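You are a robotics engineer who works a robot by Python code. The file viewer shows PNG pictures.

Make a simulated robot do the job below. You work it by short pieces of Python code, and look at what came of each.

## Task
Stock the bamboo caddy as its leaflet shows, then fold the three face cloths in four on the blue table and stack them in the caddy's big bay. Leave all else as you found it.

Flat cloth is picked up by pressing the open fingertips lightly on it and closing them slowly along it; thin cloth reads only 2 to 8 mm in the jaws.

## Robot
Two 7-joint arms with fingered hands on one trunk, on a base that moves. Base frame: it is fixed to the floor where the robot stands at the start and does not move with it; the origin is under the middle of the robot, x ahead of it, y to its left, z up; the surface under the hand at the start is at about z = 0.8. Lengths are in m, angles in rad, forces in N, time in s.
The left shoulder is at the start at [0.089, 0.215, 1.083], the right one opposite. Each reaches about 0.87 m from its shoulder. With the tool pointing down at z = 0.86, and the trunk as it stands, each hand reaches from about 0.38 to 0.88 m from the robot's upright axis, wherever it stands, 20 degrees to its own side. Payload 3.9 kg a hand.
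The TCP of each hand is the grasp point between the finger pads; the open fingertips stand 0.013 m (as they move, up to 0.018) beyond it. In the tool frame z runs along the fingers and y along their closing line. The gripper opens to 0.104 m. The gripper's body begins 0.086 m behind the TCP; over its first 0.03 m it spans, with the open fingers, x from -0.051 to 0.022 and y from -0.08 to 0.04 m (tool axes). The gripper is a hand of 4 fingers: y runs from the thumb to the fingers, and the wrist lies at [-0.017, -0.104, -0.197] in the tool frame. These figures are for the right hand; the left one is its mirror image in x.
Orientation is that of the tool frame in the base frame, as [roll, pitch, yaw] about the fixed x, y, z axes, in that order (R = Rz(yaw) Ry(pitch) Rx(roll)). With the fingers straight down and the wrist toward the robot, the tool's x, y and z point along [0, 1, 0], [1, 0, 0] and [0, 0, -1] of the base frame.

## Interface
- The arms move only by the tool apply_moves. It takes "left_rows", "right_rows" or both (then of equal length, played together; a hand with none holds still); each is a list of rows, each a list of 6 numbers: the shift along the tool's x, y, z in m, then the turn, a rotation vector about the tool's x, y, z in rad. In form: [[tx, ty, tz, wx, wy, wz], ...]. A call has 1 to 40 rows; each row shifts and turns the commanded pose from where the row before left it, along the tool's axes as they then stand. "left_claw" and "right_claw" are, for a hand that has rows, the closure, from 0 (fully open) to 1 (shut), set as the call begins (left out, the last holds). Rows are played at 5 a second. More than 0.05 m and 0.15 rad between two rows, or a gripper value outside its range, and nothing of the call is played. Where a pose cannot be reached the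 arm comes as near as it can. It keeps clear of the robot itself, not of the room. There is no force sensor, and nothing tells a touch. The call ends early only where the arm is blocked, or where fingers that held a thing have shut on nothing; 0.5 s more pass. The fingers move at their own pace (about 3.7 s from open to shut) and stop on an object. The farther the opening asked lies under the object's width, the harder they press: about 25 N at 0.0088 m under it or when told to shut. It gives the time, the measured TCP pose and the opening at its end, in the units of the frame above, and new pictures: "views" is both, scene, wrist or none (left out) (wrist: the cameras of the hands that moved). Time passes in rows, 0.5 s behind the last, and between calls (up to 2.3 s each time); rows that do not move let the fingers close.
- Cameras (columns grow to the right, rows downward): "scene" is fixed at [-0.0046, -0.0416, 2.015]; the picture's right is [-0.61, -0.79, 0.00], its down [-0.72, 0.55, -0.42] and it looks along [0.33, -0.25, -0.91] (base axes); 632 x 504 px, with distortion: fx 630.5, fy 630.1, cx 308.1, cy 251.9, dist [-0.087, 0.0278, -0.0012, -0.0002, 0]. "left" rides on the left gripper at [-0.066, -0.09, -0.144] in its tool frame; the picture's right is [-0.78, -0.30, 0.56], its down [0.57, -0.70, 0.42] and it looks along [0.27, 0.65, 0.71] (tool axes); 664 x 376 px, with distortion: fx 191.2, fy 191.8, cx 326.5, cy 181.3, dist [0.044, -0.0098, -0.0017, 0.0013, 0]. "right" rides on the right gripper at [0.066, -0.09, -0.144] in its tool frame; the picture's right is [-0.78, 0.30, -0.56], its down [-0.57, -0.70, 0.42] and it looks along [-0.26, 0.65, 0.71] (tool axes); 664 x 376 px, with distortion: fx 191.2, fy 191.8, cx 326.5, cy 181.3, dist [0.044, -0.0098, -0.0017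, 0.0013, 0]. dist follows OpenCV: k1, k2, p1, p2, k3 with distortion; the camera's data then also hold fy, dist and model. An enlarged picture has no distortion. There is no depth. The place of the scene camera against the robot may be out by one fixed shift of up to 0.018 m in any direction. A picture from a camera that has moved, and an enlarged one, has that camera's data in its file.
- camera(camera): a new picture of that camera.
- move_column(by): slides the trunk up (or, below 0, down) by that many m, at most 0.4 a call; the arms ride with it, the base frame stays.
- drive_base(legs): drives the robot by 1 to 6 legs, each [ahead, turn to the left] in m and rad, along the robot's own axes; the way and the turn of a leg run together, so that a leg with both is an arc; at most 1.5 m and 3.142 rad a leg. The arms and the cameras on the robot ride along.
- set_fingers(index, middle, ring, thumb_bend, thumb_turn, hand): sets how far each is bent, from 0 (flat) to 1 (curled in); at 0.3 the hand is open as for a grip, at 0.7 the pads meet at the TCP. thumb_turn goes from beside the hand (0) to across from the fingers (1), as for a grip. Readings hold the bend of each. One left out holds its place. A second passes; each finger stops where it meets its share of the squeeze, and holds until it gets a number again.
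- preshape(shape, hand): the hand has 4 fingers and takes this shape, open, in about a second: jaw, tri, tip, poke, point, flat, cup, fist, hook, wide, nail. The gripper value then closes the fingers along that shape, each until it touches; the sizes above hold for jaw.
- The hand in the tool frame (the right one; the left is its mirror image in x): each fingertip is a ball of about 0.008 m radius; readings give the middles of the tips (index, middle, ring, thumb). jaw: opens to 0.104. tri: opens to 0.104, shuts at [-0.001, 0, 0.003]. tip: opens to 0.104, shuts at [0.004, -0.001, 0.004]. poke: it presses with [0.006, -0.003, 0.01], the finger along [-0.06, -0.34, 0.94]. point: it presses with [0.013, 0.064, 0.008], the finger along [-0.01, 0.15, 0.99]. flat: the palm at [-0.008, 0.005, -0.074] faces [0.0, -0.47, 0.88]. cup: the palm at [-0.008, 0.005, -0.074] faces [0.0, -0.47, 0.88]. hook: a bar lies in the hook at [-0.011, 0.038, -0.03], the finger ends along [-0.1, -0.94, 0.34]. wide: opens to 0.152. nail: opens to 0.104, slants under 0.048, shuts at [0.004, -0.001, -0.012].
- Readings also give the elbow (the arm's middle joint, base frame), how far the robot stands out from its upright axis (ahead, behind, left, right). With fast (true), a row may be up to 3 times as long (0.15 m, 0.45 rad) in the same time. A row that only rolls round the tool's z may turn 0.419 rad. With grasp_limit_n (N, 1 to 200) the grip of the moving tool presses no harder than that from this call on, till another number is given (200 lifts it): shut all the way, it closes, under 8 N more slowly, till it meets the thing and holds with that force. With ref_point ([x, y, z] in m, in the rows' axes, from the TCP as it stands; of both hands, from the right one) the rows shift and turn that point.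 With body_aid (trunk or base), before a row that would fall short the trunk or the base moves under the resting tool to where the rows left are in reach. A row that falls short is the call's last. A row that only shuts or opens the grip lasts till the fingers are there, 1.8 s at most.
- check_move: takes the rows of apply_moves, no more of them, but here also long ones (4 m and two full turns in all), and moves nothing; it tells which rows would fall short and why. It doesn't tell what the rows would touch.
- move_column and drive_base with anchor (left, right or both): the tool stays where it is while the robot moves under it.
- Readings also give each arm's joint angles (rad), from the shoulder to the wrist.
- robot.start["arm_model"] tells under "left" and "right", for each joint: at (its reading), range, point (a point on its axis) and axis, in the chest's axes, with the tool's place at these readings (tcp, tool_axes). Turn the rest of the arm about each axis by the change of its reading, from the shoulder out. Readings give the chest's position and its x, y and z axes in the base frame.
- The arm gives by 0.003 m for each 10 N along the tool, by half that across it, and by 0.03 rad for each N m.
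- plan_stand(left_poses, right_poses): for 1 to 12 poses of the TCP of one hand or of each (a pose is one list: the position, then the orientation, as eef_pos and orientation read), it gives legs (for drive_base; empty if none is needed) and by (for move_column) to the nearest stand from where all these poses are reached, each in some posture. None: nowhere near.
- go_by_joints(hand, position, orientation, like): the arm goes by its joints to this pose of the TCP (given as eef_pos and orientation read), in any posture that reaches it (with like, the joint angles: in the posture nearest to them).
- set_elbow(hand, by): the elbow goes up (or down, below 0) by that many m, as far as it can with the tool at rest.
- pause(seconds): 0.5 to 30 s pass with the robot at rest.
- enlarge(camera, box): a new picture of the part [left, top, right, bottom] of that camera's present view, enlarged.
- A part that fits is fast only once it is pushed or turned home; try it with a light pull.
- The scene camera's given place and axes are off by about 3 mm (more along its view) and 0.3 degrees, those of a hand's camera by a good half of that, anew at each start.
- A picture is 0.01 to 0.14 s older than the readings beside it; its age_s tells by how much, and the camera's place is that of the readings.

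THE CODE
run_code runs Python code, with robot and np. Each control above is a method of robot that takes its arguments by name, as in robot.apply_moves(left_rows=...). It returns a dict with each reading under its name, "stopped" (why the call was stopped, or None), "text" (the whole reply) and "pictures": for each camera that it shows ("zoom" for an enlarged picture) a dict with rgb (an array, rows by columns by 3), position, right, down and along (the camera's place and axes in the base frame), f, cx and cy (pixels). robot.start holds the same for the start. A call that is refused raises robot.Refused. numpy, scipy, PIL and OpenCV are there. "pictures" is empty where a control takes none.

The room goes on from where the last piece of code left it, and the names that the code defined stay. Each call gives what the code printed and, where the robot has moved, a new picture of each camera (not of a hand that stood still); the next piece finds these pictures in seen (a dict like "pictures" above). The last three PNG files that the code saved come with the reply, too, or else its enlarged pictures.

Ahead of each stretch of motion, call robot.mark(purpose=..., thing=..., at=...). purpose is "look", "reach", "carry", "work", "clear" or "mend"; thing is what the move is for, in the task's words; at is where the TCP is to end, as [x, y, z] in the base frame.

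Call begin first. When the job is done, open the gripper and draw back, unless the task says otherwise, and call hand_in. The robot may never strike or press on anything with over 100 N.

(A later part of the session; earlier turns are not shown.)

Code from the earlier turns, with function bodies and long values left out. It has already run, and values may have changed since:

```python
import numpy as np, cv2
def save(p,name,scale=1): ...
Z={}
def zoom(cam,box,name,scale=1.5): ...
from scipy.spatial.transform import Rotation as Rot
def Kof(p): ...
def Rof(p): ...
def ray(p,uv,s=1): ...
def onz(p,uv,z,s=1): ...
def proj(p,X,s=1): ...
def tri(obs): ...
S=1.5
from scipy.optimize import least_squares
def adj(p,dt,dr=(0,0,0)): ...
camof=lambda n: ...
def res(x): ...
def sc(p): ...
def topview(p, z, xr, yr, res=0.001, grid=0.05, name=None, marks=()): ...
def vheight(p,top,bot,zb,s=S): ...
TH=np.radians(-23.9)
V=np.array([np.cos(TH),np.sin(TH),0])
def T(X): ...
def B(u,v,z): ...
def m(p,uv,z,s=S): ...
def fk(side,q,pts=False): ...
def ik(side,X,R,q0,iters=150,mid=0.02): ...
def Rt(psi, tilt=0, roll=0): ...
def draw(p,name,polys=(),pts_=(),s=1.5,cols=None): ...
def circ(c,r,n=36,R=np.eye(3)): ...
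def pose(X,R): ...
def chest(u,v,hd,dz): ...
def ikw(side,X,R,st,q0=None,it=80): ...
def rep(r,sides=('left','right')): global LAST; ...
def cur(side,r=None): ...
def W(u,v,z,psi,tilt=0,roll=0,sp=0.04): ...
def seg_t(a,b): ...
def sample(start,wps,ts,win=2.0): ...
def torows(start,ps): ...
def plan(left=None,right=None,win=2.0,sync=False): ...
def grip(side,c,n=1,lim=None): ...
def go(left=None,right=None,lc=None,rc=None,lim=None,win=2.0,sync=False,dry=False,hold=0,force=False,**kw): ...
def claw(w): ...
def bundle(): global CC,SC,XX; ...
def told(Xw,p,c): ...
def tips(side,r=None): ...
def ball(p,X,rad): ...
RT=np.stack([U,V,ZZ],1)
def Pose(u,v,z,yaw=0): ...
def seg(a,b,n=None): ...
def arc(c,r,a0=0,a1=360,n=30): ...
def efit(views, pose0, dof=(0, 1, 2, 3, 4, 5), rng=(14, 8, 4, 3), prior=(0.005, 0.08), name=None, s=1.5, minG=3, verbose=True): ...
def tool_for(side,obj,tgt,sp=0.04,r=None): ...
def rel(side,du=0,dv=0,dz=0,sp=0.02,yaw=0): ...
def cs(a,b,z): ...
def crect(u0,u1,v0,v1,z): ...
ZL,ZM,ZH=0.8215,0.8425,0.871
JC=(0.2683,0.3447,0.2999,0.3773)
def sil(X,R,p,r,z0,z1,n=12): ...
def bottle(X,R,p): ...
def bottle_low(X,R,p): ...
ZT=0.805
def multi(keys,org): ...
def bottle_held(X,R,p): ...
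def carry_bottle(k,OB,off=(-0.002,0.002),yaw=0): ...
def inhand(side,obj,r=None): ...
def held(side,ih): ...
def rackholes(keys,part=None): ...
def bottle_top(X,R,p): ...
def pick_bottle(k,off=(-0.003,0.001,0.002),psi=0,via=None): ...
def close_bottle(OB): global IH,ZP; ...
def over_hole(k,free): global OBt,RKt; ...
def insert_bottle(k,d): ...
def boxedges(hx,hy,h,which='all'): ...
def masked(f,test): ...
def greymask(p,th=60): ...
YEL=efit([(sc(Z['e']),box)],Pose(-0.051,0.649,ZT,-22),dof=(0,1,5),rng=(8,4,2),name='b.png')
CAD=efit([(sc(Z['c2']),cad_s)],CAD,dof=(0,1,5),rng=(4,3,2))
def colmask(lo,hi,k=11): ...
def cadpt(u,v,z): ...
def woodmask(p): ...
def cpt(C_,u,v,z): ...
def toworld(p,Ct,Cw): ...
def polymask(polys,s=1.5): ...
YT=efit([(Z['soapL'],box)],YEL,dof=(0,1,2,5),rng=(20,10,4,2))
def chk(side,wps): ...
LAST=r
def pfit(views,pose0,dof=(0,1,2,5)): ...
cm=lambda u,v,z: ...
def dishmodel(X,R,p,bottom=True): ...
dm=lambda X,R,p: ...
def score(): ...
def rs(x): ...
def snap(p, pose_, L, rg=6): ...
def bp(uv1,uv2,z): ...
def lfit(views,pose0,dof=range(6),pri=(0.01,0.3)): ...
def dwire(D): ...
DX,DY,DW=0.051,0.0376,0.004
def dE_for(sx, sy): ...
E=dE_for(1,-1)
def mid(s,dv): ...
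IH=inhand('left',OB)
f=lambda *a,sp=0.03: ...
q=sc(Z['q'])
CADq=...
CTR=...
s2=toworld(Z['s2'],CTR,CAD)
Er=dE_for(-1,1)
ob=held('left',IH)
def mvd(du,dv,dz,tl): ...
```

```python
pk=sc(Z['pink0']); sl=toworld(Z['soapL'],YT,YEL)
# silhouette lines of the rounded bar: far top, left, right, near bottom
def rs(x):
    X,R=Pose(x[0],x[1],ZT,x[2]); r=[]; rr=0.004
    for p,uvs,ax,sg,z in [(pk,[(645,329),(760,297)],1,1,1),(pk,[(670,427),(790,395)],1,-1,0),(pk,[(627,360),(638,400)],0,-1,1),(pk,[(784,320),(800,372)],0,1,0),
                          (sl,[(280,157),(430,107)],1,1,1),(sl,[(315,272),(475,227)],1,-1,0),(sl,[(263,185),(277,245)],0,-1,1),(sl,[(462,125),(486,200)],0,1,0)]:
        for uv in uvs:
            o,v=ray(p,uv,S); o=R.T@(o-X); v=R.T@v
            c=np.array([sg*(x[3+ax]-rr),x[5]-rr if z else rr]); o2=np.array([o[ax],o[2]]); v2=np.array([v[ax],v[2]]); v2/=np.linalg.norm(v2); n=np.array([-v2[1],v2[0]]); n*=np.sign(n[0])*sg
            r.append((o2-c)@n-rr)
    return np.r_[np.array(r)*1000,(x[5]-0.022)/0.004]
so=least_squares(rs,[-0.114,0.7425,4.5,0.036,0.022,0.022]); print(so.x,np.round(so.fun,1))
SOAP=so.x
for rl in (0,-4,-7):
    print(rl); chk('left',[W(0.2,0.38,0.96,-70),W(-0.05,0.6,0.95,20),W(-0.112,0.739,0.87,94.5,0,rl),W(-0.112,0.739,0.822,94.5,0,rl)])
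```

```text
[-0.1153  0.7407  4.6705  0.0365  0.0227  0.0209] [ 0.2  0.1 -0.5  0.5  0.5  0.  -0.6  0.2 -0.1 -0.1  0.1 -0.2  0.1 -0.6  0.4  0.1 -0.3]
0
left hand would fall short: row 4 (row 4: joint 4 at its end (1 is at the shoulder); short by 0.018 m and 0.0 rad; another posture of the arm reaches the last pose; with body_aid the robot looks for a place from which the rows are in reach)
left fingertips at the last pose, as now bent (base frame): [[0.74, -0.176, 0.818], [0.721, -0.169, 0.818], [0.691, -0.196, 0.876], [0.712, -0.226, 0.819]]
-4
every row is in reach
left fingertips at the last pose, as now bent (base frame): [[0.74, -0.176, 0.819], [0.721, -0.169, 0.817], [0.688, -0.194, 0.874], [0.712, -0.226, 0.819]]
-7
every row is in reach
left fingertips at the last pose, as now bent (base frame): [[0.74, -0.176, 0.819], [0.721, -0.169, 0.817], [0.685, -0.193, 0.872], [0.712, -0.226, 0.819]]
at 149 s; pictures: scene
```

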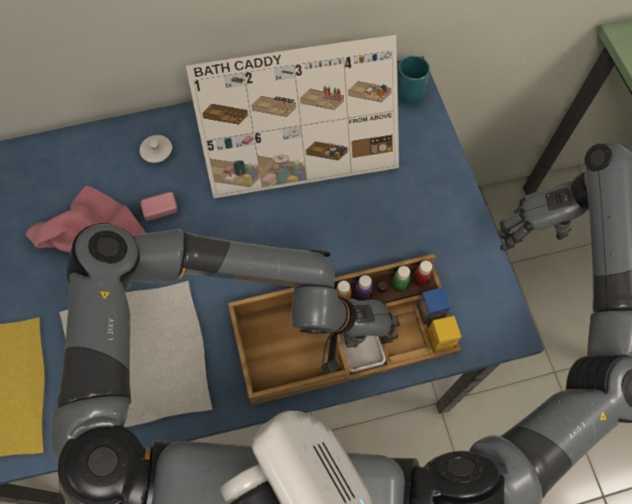

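```python
R=Rt(94.7,0,-7); St=Pose(SOAP[0]+0.002,SOAP[1]-0.0035,ZT,4.7); K=St[0]+[0,0,0.017]-R@np.array([0.001,0.003,0])
robot.mark(purpose='reach',thing='soap',at=list(K))
go(left=[rel('left',0.008,0,0.03,0.02),rel('left',0.01,0,0.11,0.035)],win=1)
go(left=[W(0.10,0.50,0.965,-25),W(-0.08,0.66,0.93,55,0,-4),(K+[0,0,0.06],R,0.03),(K+[0,0,0.035],R,0.02)],lc=claw(0.092))
zoom('left',[250,150,470,340],'l9')
draw(Z['l9'],'a.png',[St[0]+np.array([(a_*0.0365,b_*0.0227,z) for a_,b_ in((-1,-1),(1,-1),(1,1),(-1,1),(-1,-1))])@St[1].T for z in(0,0.021)])
zoom('scene',[320,290,420,380],'q');
```

```text
5 rows t 150.7 stopped None base [-0.0025, 0.0018, -0.715] chest z 1.2052
left uvz [0.2506 0.3361 0.9503] psi -89.0 zaxis [-0.0016 -0.002  -1.    ] w 0.0398 q [ 1.6   0.68 -1.57  1.83 -1.7   0.65 -2.82] elbow [-0.17  0.44  1.26]
27 rows t 156.7 stopped None base [-0.0025, 0.0018, -0.715] chest z 1.2064
left uvz [-0.1093  0.7401  0.8565] psi 94.7 zaxis [-0.0093  0.1213 -0.9926] w 0.0918 q [ 1.32  0.61 -1.52  0.57 -1.96  1.58 -0.87] elbow [-0.17  0.44  1.17]
at 157 s; pictures: scene, left, l9.png, a.png, q.png
```

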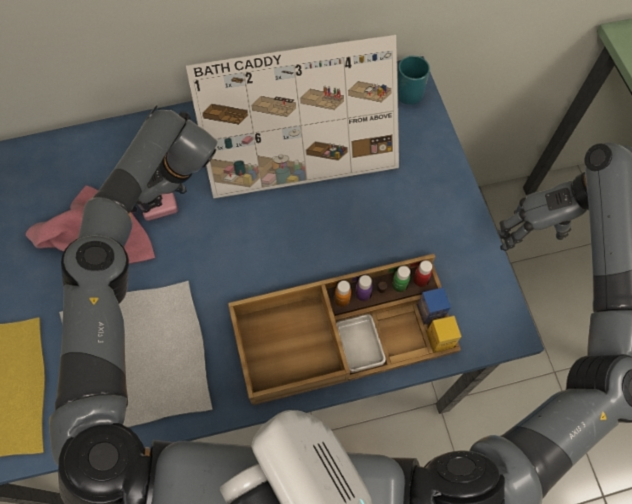

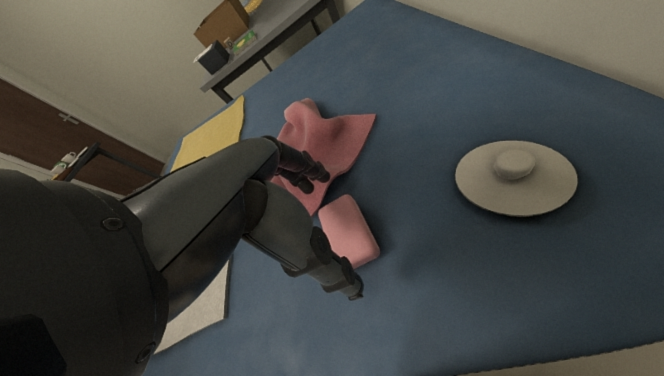

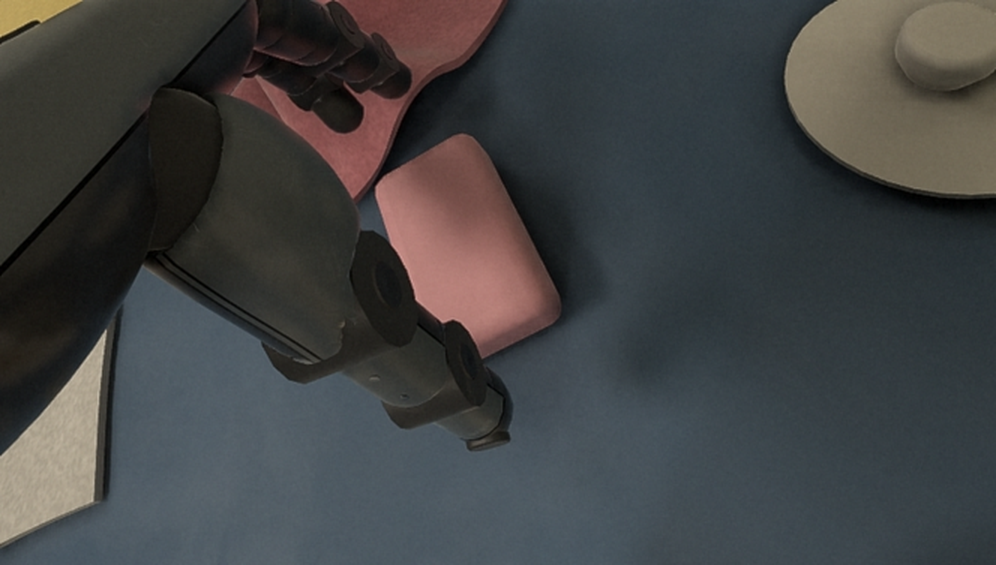

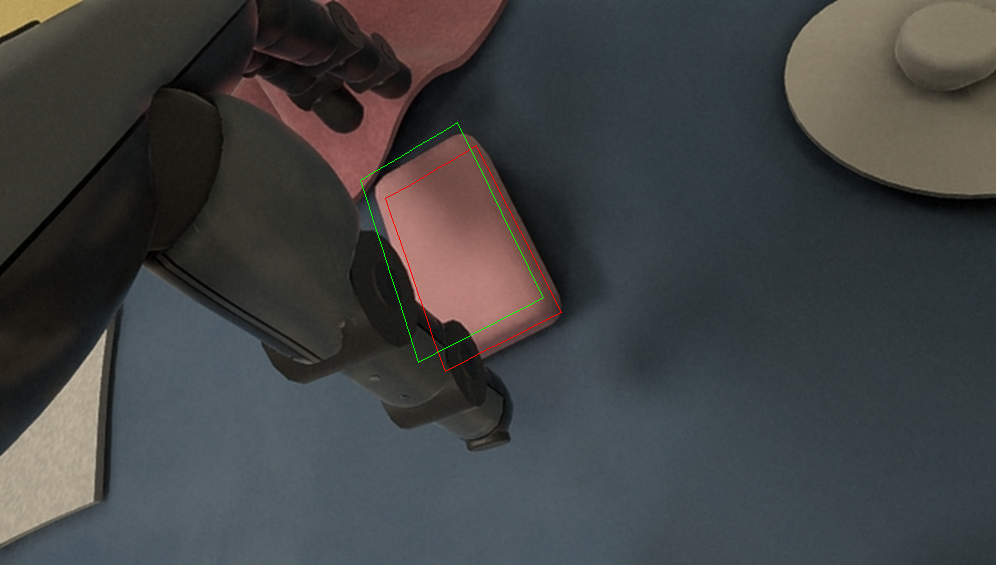

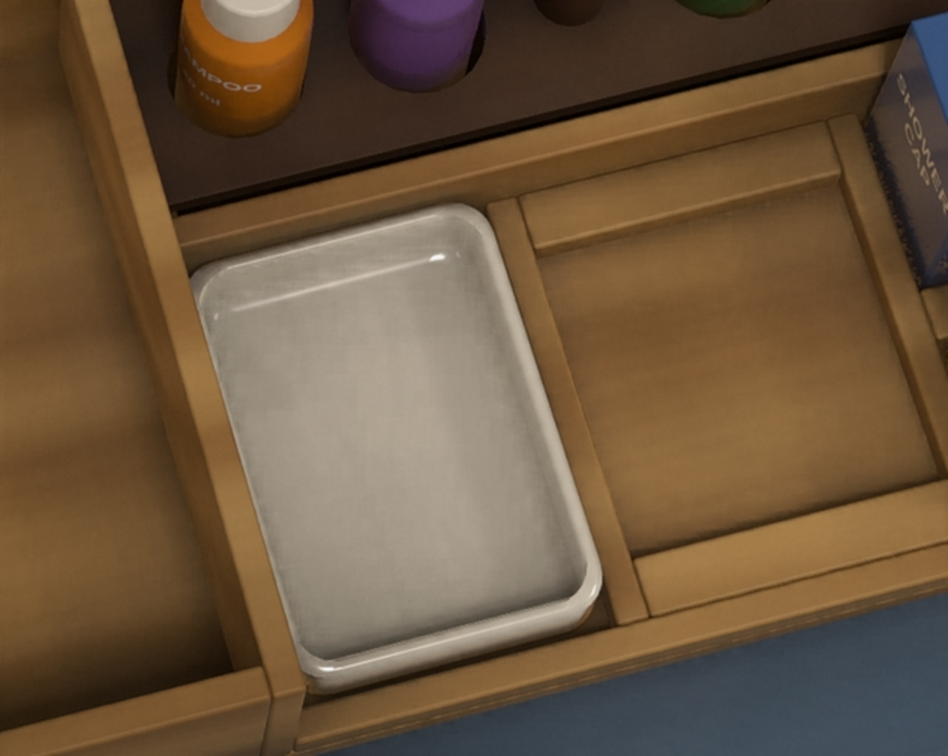

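```python
zoom('left',[440,120,600,240],'lidL')
St=(St[0]+B(0.002,0.003,0),St[1]); K=St[0]+[0,0,0.017]-R@np.array([0.001,0.003,0])
go(left=[(K+[0,0,0.02],R,0.012),(K,R,0.01)])
grip('left',claw(0.058),lim=14)
zoom('left',[250,150,470,340],'l9')
def soapwire(St): return [St[0]+np.array([(a_*0.0365,b_*0.0227,z) for a_,b_ in((-1,-1),(1,-1),(1,1),(-1,1),(-1,-1))])@St[1].T for z in(0,0.021)]
draw(Z['l9'],'a.png',soapwire(St))
zoom('right',[345,75,415,145],'s2');
```

```text
6 rows t 158.2 stopped None base [-0.0025, 0.0018, -0.715] chest z 1.2064
left uvz [-0.1081  0.7413  0.8225] psi 94.7 zaxis [-0.0083  0.1214 -0.9926] w 0.0918 q [ 1.28  0.5  -1.52  0.41 -1.98  1.52 -0.91] elbow [-0.15  0.43  1.15]
t 159.5 stopped None base [-0.0025, 0.0018, -0.715] chest z 1.2064
left uvz [-0.1081  0.7413  0.8223] psi 94.7 zaxis [-0.0083  0.1214 -0.9926] w 0.0684 q [ 1.28  0.5  -1.52  0.41 -1.98  1.52 -0.91] elbow [-0.15  0.43  1.15]
 tips [[-0.0109, 0.0432, 0.0039], [0.0108, 0.0434, 0.0035], [0.0291, -0.0068, -0.0581], [0.0008, -0.0415, 0.0024]] [0.43, 0.43, 0.98, 0.44, 0.99]
at 159 s; pictures: scene, left, l9.png, a.png, s2.png
```

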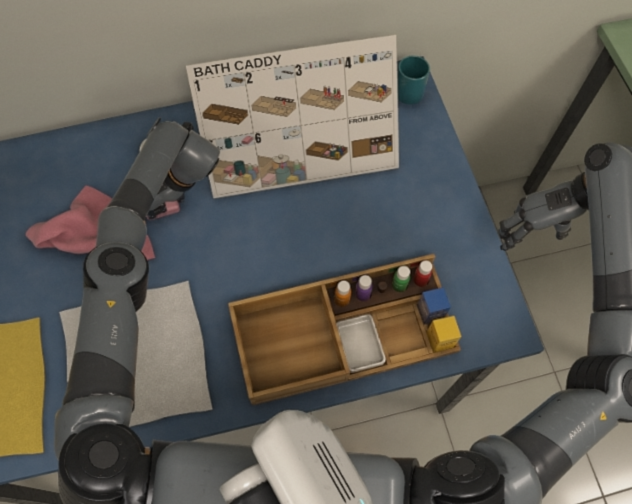

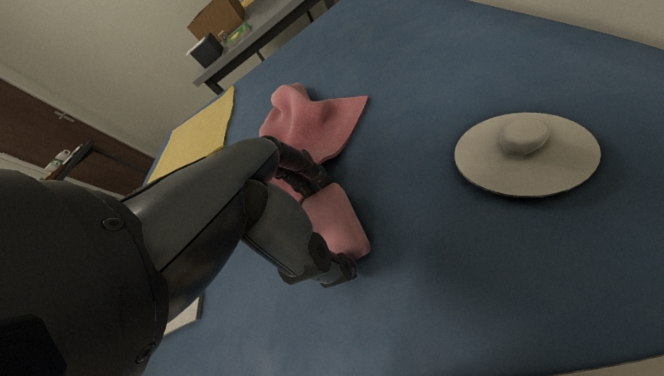

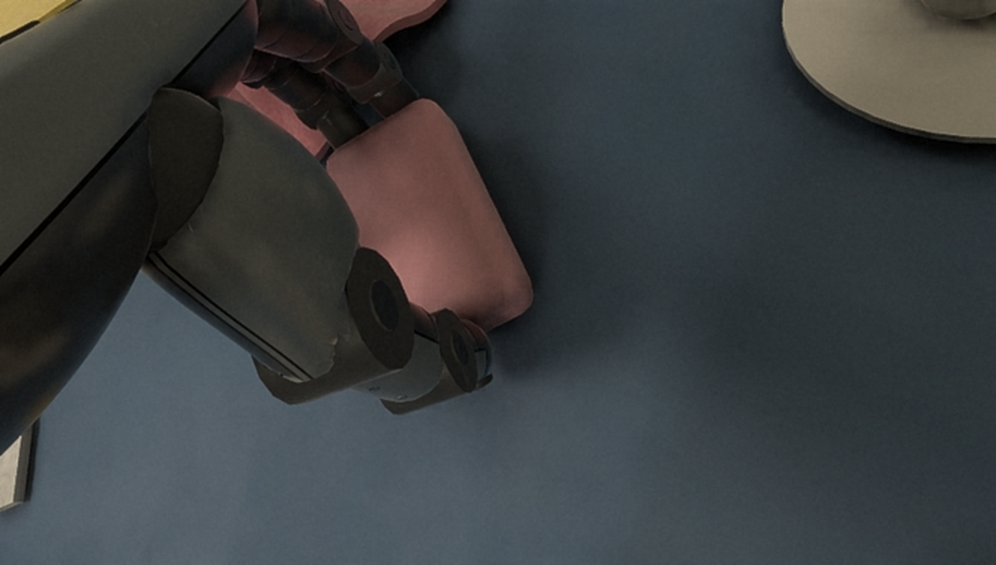

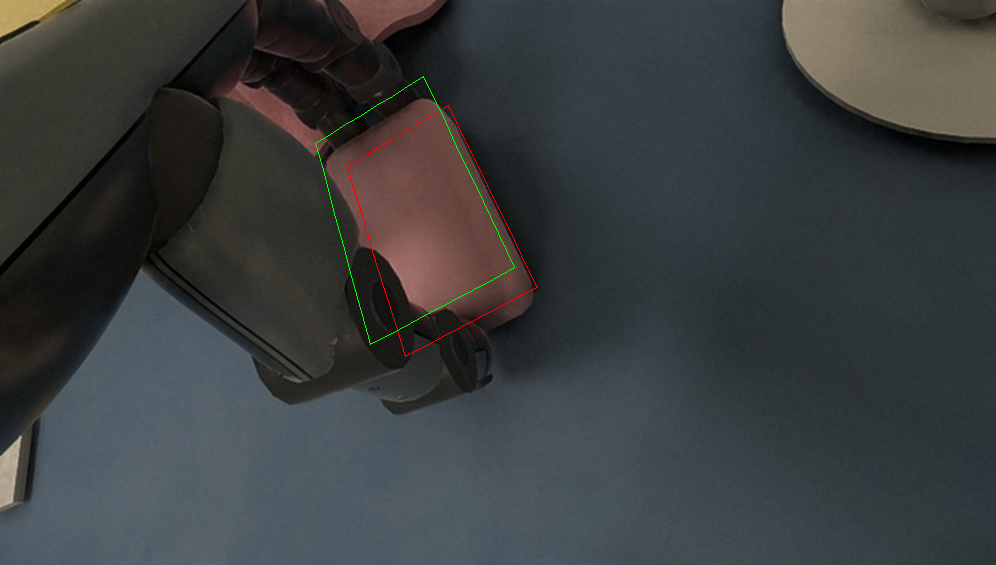

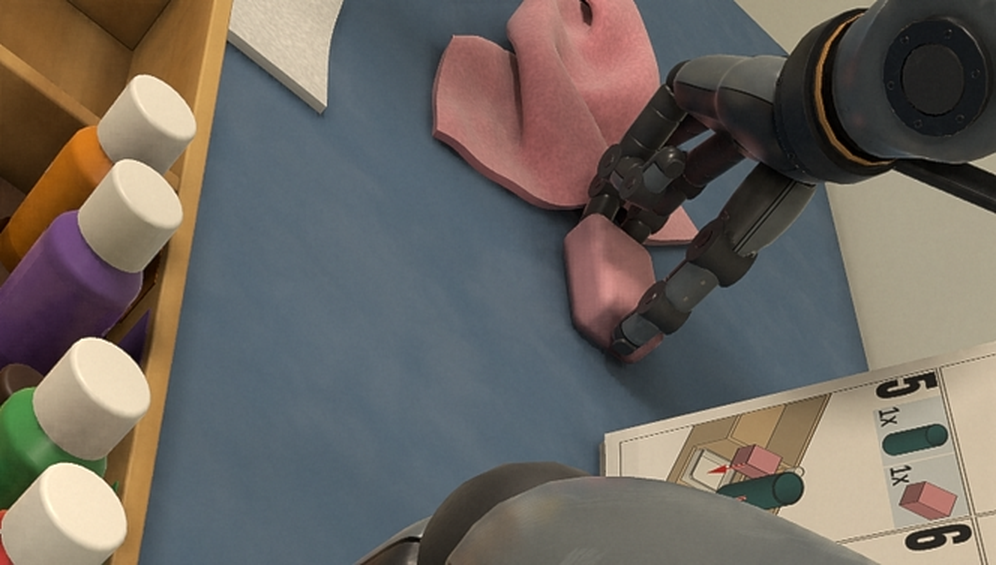

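```python
St=Pose(-0.1075,0.7405,ZT,4.7); IH=inhand('left',St)
robot.mark(purpose='carry',thing='soap',at=list(B(0.225,0.334,0.848)))
go(left=[rel('left',0,-0.002,0.02,0.01),W(-0.10,0.715,0.90,85,0,-6,sp=0.025)],win=2)
print(LAST['left_fingertips'])
if LAST['left_gripper_width']<0.066: raise RuntimeError('slipped')
go(left=[W(-0.03,0.58,0.935,55,0,-4,sp=0.035),W(0.12,0.38,0.935,15,0,-2,sp=0.035),W(0.226,0.332,0.915,0.8,0,-1,sp=0.03),W(0.226,0.332,0.866,0.8,0,-1,sp=0.015)],win=3)
zoom('left',[250,130,490,350],'s1')
zoom('right',[225,50,325,150],'s2')
zoom('scene',[320,290,420,380],'q');
```

```text
7 rows t 161.2 stopped None base [-0.0025, 0.0018, -0.715] chest z 1.2063
left uvz [-0.0999  0.7151  0.9002] psi 84.7 zaxis [ 0.0095  0.1094 -0.994 ] w 0.0682 q [ 1.39  0.83 -1.55  0.98 -1.96  1.62 -0.85] elbow [-0.23  0.44  1.21]
[[-0.0114, 0.0426, 0.0041], [0.0108, 0.0434, 0.0035], [0.0306, -0.0049, -0.0647], [0.0001, -0.0428, 0.0028]]
22 rows t 166.0 stopped None base [-0.0025, 0.0018, -0.715] chest z 1.2064
left uvz [0.2266 0.3328 0.8681] psi 1.0 zaxis [ 0.0181 -0.0063 -0.9998] w 0.0682 q [ 1.57  0.22 -1.61  1.71 -2.19  1.6  -0.92] elbow [-0.05  0.41  1.21]
at 166 s; pictures: scene, left, s1.png, s2.png, q.png
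```

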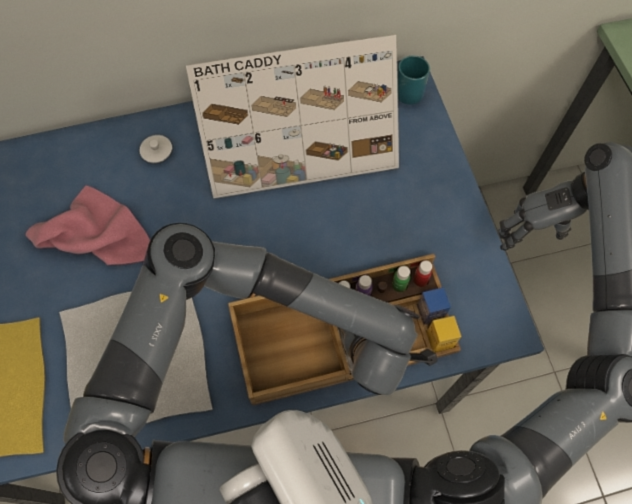

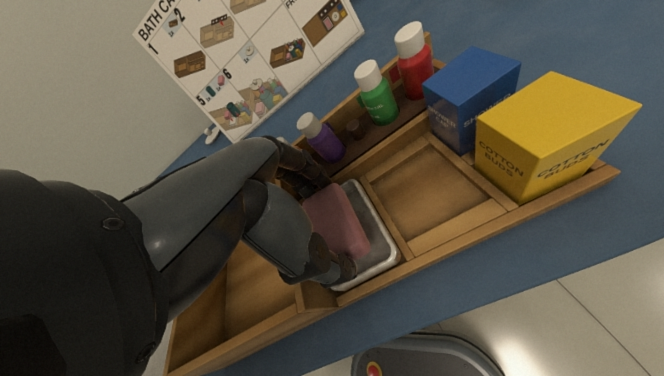

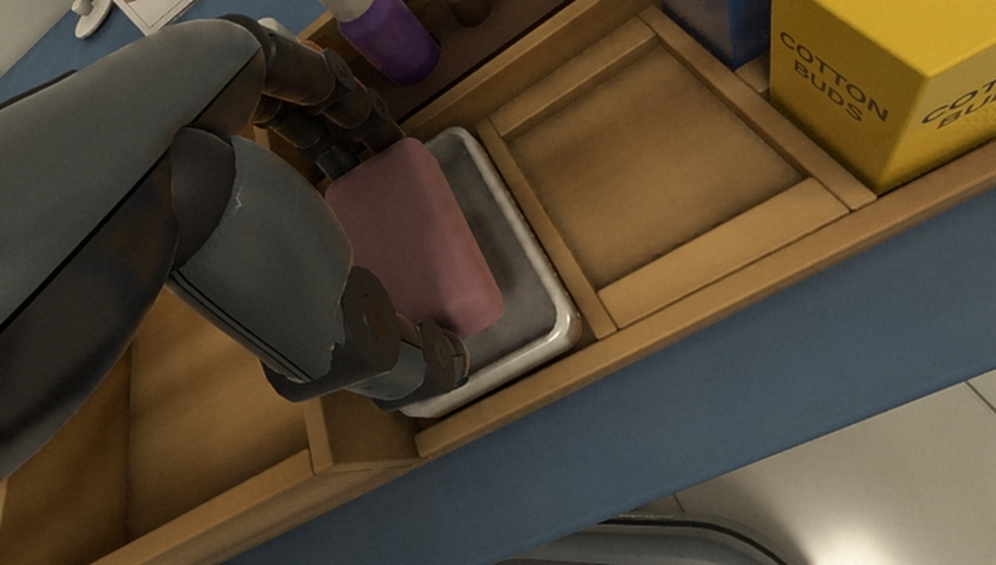

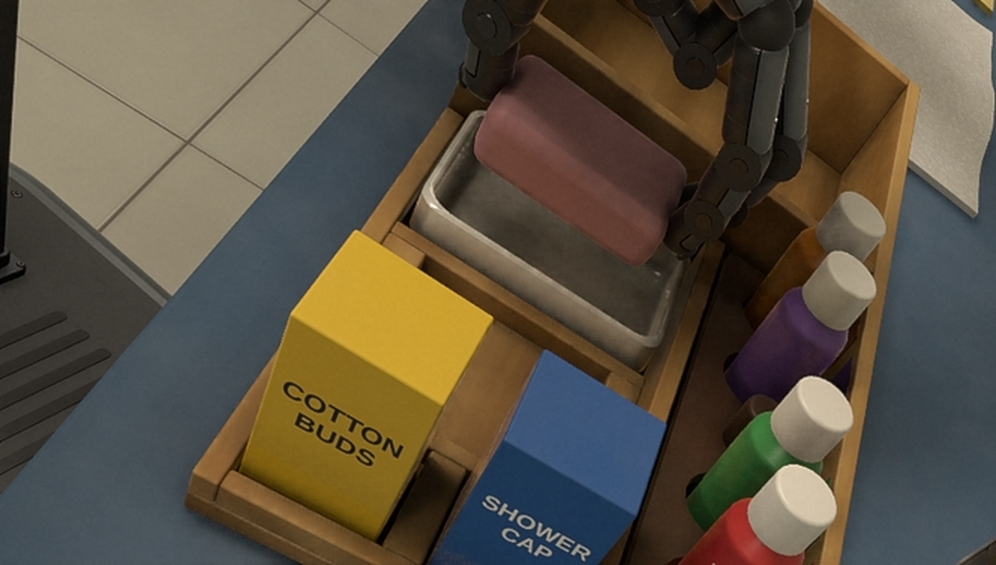

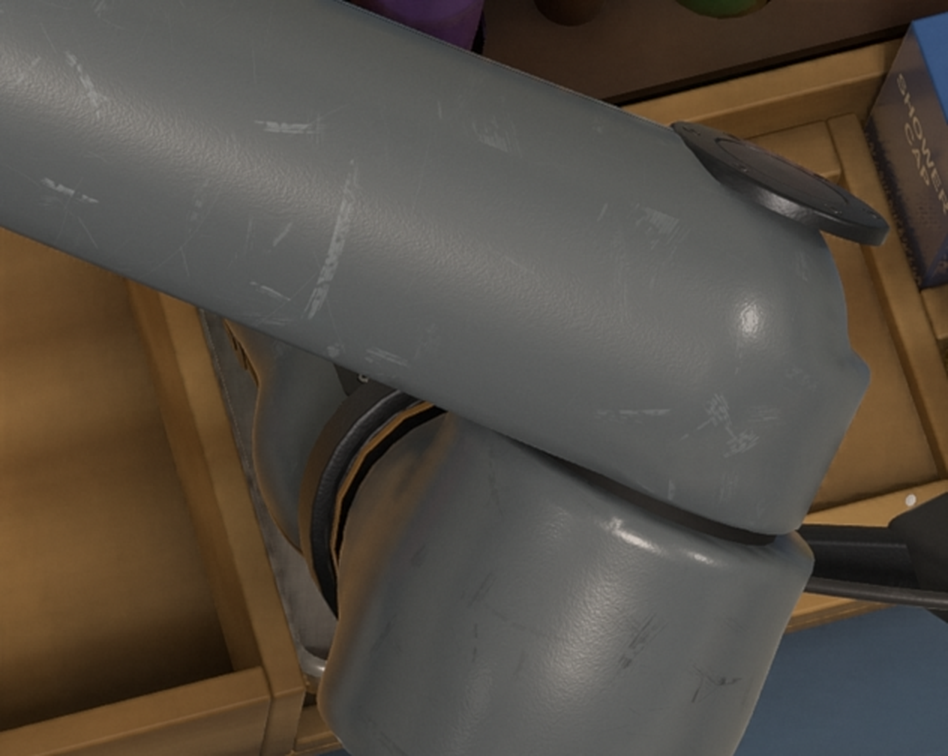

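```python
CTL=pfit([(Z['s1'],[((502,137),cm(JC[0],JC[3],ZL)),((655,33),cm(JC[1],JC[3],ZL)),((812,176),cm(JC[1],JC[2],ZL)),((597,291),cm(JC[0],JC[2],ZL)),((617,335),cm(0.2678,0.2862,ZL))])],CAD)
off=T(CTL[0]-CAD[0]); print('told-world',off)
Xw=T(cur('left')[0])-off; print('TCP world',Xw)
s2=toworld(Z['s2'],CTR,CAD)
def onu(p,uv,u): o,v=ray(p,uv,S); o=T(o);v=T(v); return o+v*(u-o[0])/v[0]
print('ring knuckle',onu(s2,(693,65),Xw[0]-0.027),'index tip',onu(s2,(685,235),Xw[0]+0.011),'thumb',onu(s2,(487,75),Xw[0]))
print('soap near bottom edge',onu(s2,(490,165),Xw[0]+0.021),onu(s2,(635,262),Xw[0]+0.021))
```

```text
pfit [0.2934 0.3666 0.001 ] [0.   0.   0.77] res [-2.1  0.4  0.7  0.8  0.9  0.3 -0.8  2.4  0.8 -3.7]
told-world [ 0.0029 -0.008   0.001 ]
TCP world [0.2237 0.3409 0.8671]
ring knuckle [0.1967 0.3549 0.9039] index tip [0.2347 0.381  0.8682] thumb [0.2237 0.2957 0.8678]
soap near bottom edge [0.2447 0.3103 0.8517] [0.2447 0.37   0.8526]
at 166 s; pictures: none, as the robot has not moved
```

```python
go(left=[rel('left',0.0025,-0.003,-0.008,0.008),rel('left',0.0025,-0.003,-0.0225,0.006)])
robot.mark(purpose='clear',thing='soap',at=list(B(0.229,0.33,0.93)))
grip('left',claw(0.082))
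zoom('left',[250,130,490,350],'s1')
zoom('right',[225,50,325,150],'s2');
```

```text
6 rows t 168.1 stopped None base [-0.0025, 0.0018, -0.715] chest z 1.2066
left uvz [0.2285 0.3295 0.8459] psi 1.0 zaxis [ 0.0191 -0.0063 -0.9998] w 0.0682 q [ 1.54  0.18 -1.65  1.67 -2.22  1.57 -0.9 ] elbow [-0.04  0.4   1.2 ]
t 169.4 stopped None base [-0.0025, 0.0018, -0.715] chest z 1.2066
left uvz [0.2288 0.3296 0.8458] psi 1.0 zaxis [ 0.0191 -0.0063 -0.9998] w 0.0808 q [ 1.54  0.18 -1.65  1.67 -2.22  1.57 -0.9 ] elbow [-0.04  0.4   1.2 ]
 tips [[-0.0113, 0.0477, 0.0037], [0.0112, 0.0486, 0.0036], [0.0303, -0.0073, -0.0563], [-0.0007, -0.0501, 0.0028]] [0.39, 0.39, 0.96, 0.39, 0.99]
at 169 s; pictures: scene, left, s1.png, s2.png
```

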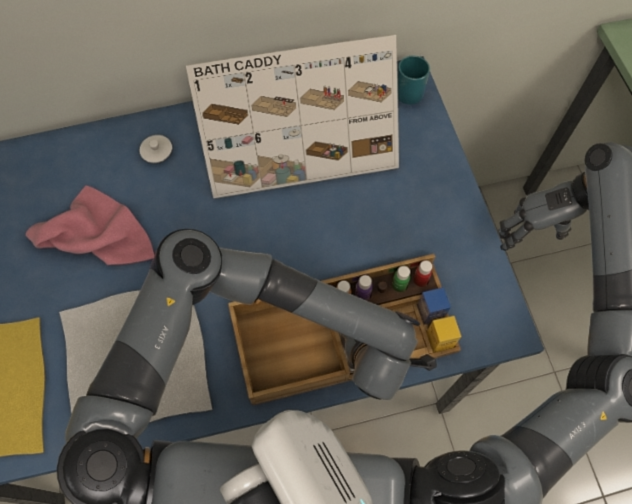

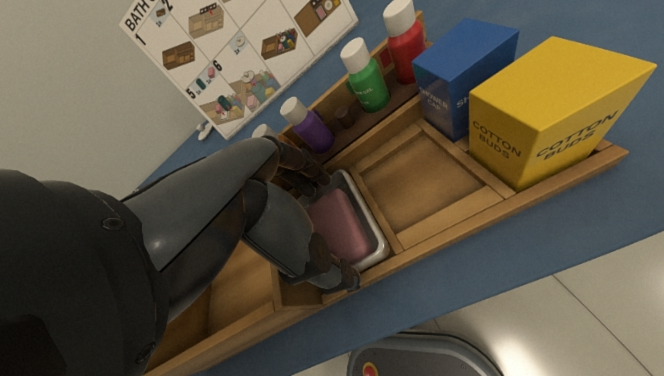

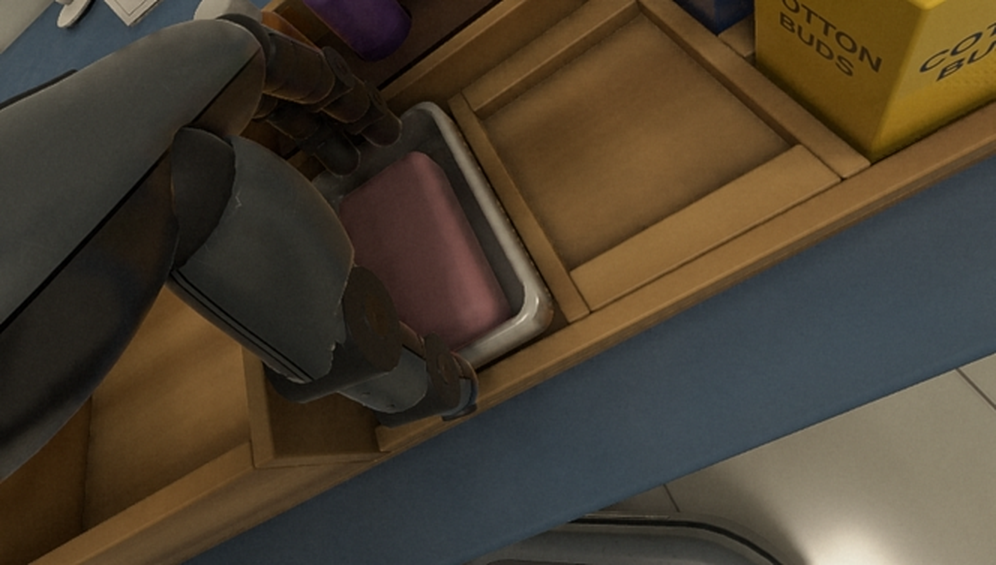

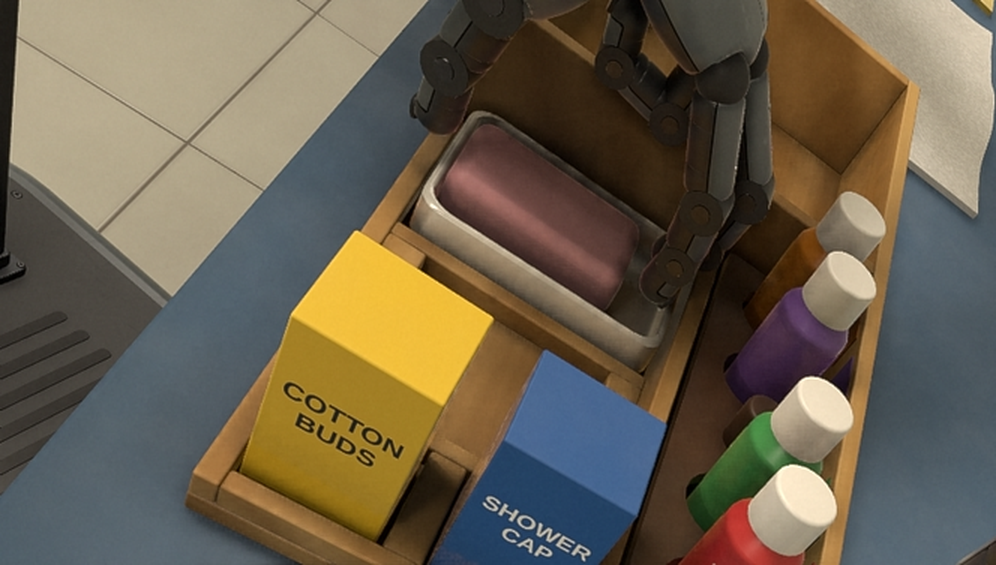

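```python
p=robot.camera(camera='right')['pictures']['right']; ch=np.array(LAST['chest axes'])
for x in (-0.08,0.0,0.1):
    print(x,[(z,np.round(proj(p,ch.T@np.array([x,0,z]))[0])) for z in (0.7,0.8,0.9,1.0)])
zoom('right',[60,0,260,110],'col')
JR,JH=0.0352,0.09
def jar(X,R,p):
    L,a,d=sil(X,R,p,JR,0.006,JH-0.004,25)
    return L+[arc((0,0,0.001),JR-0.0005,a-d,a+d,25),arc((0,0,JH-0.0005),JR,a+d,a+360-d,30),arc((0,0,JH),JR-0.003,a-d+10,a+d-10,25)]
j3=adj(Z['jarR3'],B(0,-0.001,-0.0015)); j2=adj(Z['jarR2'],B(0.001,-0.001,-0.0015)); j1=adj(Z['jarR'],B(0,-0.001,-0.001))
JAR=efit([(sc(Z['g']),jar),(j3,jar),(j1,jar)],Pose(0.503,0.91,ZT),dof=(0,1),rng=(20,10,5,3),name='a.png',s=1)
ll=adj(Z['lidL'],B(-0.004,0.0005,0))
pk=sc(Z['pink0'])
print('knob',tri([(pk,(685,68),S),(sc(Z['e']),(210,113),S),(adj(Z['ra'],CC['R0'][:3],CC['R0'][3:]),(620,124),S)])[0]@RT)
for z in (0.812,0.816,0.82): print(z,[m(pk,uv,z)[:2] for uv in[(619,100),(772,90),(690,160),(700,30)]])
print([m(pk,uv,0.839) for uv in[(663,70),(707,68),(685,68)]])
```

```text
-0.08 [(0.7, array([152., -19.])), (0.8, array([149., -70.])), (0.9, array([ 146., -135.])), (1.0, array([ 153., -205.]))]
0.0 [(0.7, array([179.,   7.])), (0.8, array([179., -39.])), (0.9, array([ 180., -100.])), (1.0, array([ 185., -179.]))]
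0.1 [(0.7, array([210.,  37.])), (0.8, array([215.,  -3.])), (0.9, array([221., -56.])), (1.0, array([ 231., -130.]))]
fit [0.5028 0.912  0.805 ] rot(u,v,z) deg [0. 0. 0.] n 289 inl 0.67 med 0.73
knob [-0.1032  0.8887  0.8391]
0.812 [array([-0.1404,  0.8984]), array([-0.0672,  0.8865]), array([-0.1115,  0.856 ]), array([-0.0966,  0.9298])]
0.816 [array([-0.1398,  0.8955]), array([-0.0668,  0.8836]), array([-0.1109,  0.8532]), array([-0.0961,  0.9268])]
0.82 [array([-0.1391,  0.8926]), array([-0.0664,  0.8807]), array([-0.1104,  0.8505]), array([-0.0956,  0.9238])]
[array([-0.1135,  0.8907,  0.839 ]), array([-0.0929,  0.8868,  0.839 ]), array([-0.1032,  0.8894,  0.839 ])]
at 169 s; pictures: col.png, a.png
```

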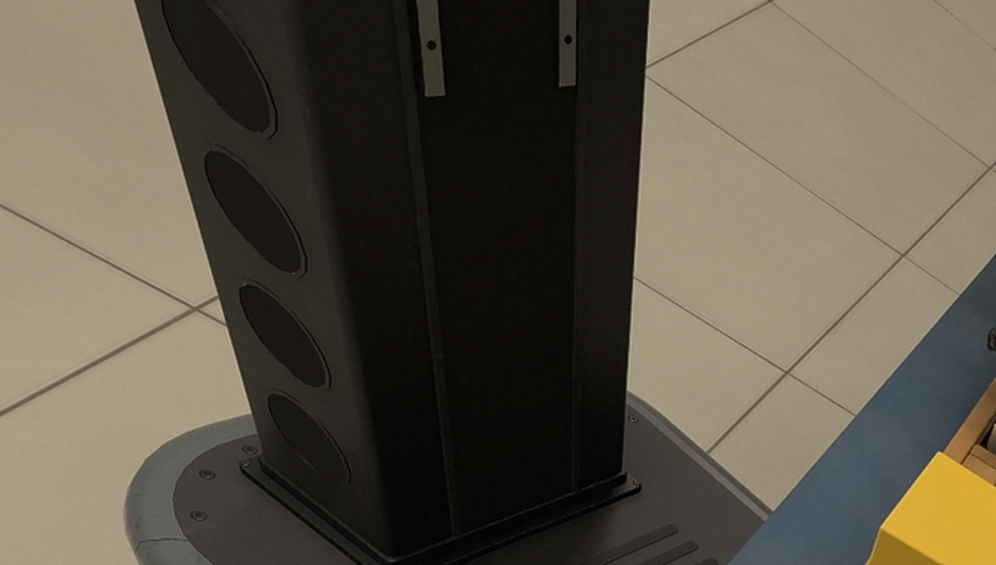

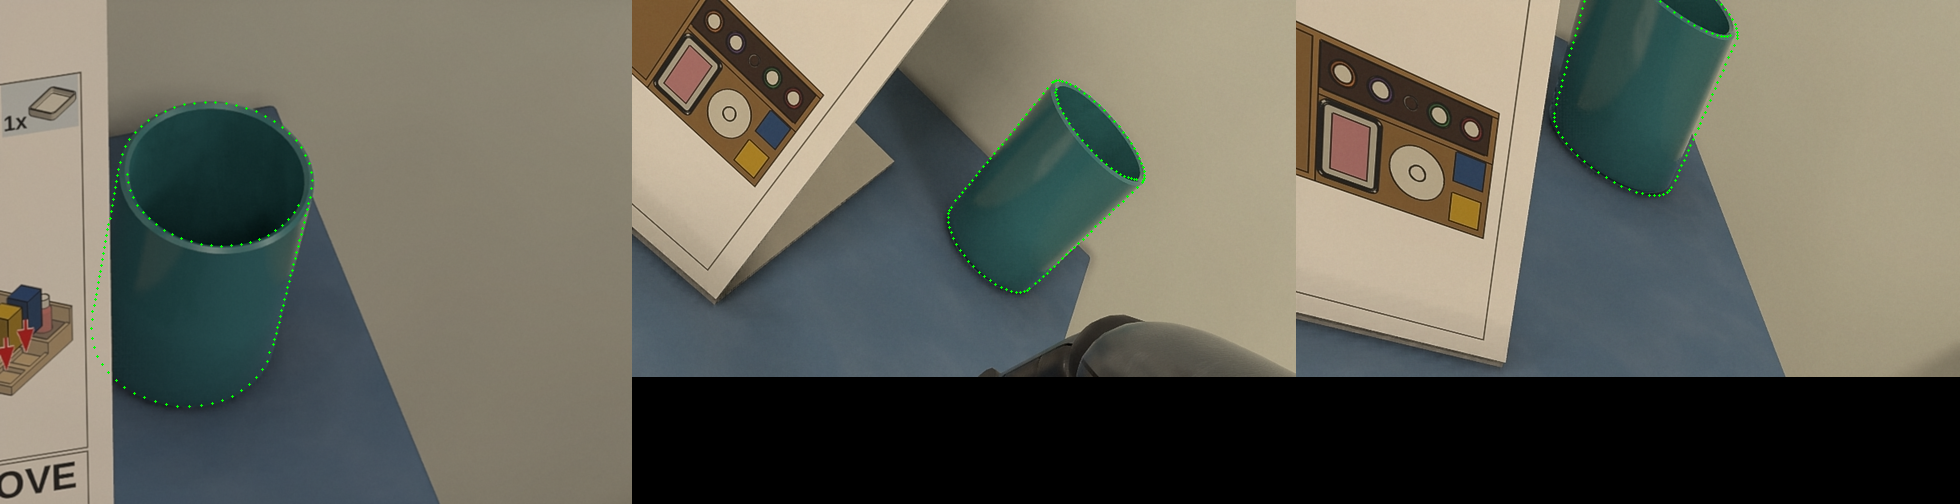

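```python
robot.mark(purpose='reach',thing='jar and its lid',at=list(B(0.503,0.912,0.875)))
go(left=[rel('left',0,-0.002,0.10,0.03),W(0.08,0.48,0.97,-15),W(-0.047,0.613,0.96,-27)],right=[W(0.661,0.397,0.97,-2)],rc=0.0)
print(LAST['right_fingertips'],LAST['right_shape'])
r=robot.drive_base(legs=[[0.23,0.3]]); rep(r); print(T([*r['robot x, y, heading'][:2],0]),np.degrees(r['robot x, y, heading'][2]-TH))
```

```text
16 rows t 173.8 stopped None base [-0.0025, 0.0018, -0.715] chest z 1.2069
left uvz [-0.0453  0.6129  0.961 ] psi -27.0 zaxis [-0.0019  0.0028 -1.    ] w 0.0808 q [ 1.51  1.47 -1.68  1.85 -1.83  0.69 -2.43] elbow [-0.38  0.36  1.29]
right uvz [0.6611 0.3973 0.9696] psi -2.0 zaxis [ 0.0041  0.0035 -1.    ] w 0.0968 q [ 0.22  1.44 -0.2   1.6   1.56 -0.94 -0.19] elbow [ 0.52 -0.03  1.17]
[[0.0123, 0.0603, 0.0027], [-0.0113, 0.0589, 0.0041], [-0.0304, -0.007, -0.0539], [-0.0001, -0.0596, 0.0007]] tri
t 176.2 stopped None base [0.191, -0.1205, -0.42] chest z 1.2068
left uvz [-0.1903  0.7951  0.9613] psi -9.8 zaxis [-0.0023  0.004  -1.    ] w 0.0808 q [ 1.5   1.47 -1.68  1.84 -1.83  0.69 -2.43] elbow [-0.43  0.45  1.29]
right uvz [0.5487 0.7979 0.9707] psi 15.3 zaxis [ 0.0029  0.0045 -1.    ] w 0.0968 q [ 0.22  1.44 -0.2   1.6   1.56 -0.94 -0.19] elbow [0.54 0.35 1.17]
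[0.0328 0.2234 0.    ] -0.16422739549457602
at 176 s; pictures: scene, right, left
```

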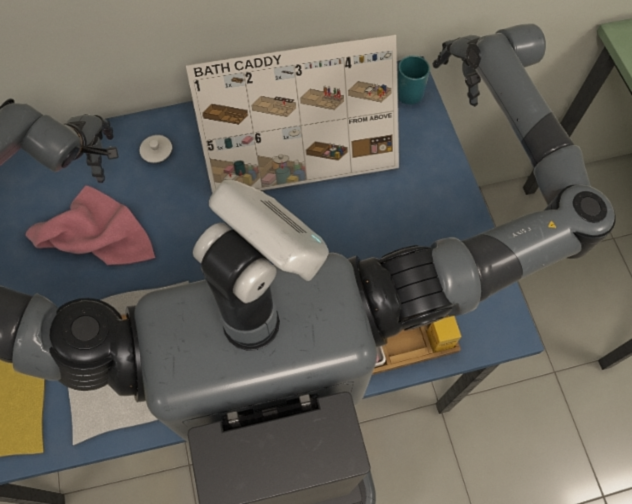

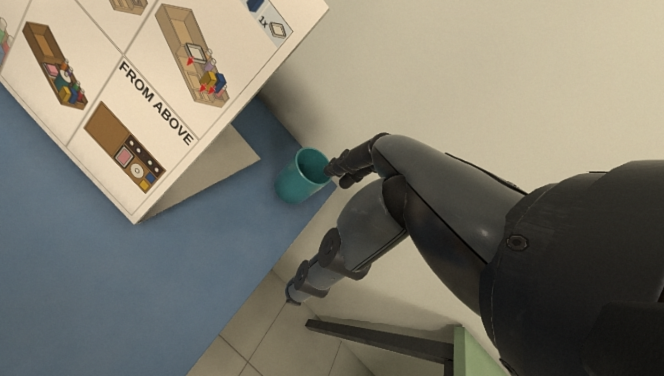

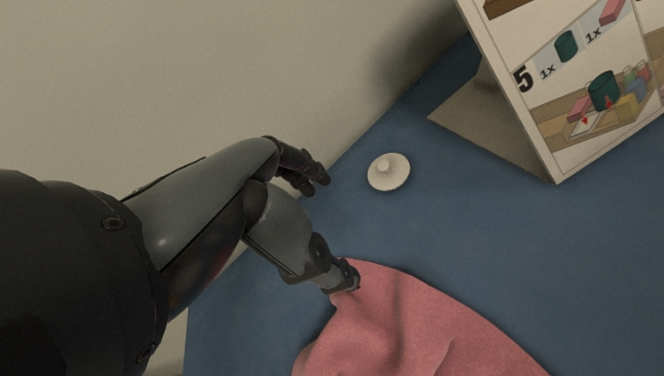

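```python
import inspect
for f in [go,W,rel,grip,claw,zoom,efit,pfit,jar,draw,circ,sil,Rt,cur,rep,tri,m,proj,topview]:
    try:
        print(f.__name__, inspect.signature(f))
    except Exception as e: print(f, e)
print(cur('right')); print(cur('left'))
for c in ['left','right','scene']:
    r=robot.camera(camera=c)
    p=r['pictures'][c]
    globals()['P_'+c]=p
    from PIL import Image
    Image.fromarray(p['rgb']).resize((int(p['rgb'].shape[1]*1.5),int(p['rgb'].shape[0]*1.5))).save(f'/tmp/{c}.png')
```

```text
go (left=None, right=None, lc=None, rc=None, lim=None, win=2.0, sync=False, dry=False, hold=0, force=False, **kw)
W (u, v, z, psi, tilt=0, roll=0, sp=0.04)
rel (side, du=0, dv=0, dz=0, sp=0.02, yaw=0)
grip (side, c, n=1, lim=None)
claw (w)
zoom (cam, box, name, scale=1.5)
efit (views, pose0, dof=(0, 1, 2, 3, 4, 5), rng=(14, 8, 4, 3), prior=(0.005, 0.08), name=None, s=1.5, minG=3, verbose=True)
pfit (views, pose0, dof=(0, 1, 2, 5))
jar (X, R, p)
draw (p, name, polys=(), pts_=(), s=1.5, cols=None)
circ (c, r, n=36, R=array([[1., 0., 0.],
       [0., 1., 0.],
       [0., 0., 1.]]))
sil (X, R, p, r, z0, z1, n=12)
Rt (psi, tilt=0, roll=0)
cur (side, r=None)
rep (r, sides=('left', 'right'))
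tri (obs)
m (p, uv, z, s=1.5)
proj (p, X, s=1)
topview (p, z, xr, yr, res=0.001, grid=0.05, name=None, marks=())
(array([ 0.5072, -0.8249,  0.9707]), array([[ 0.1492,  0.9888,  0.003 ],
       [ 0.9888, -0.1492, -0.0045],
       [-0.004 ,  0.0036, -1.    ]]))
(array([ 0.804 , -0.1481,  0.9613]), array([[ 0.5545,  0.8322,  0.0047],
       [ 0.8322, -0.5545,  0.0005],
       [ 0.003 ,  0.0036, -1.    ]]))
at 179 s; pictures: left.png, right.png, scene.png
```

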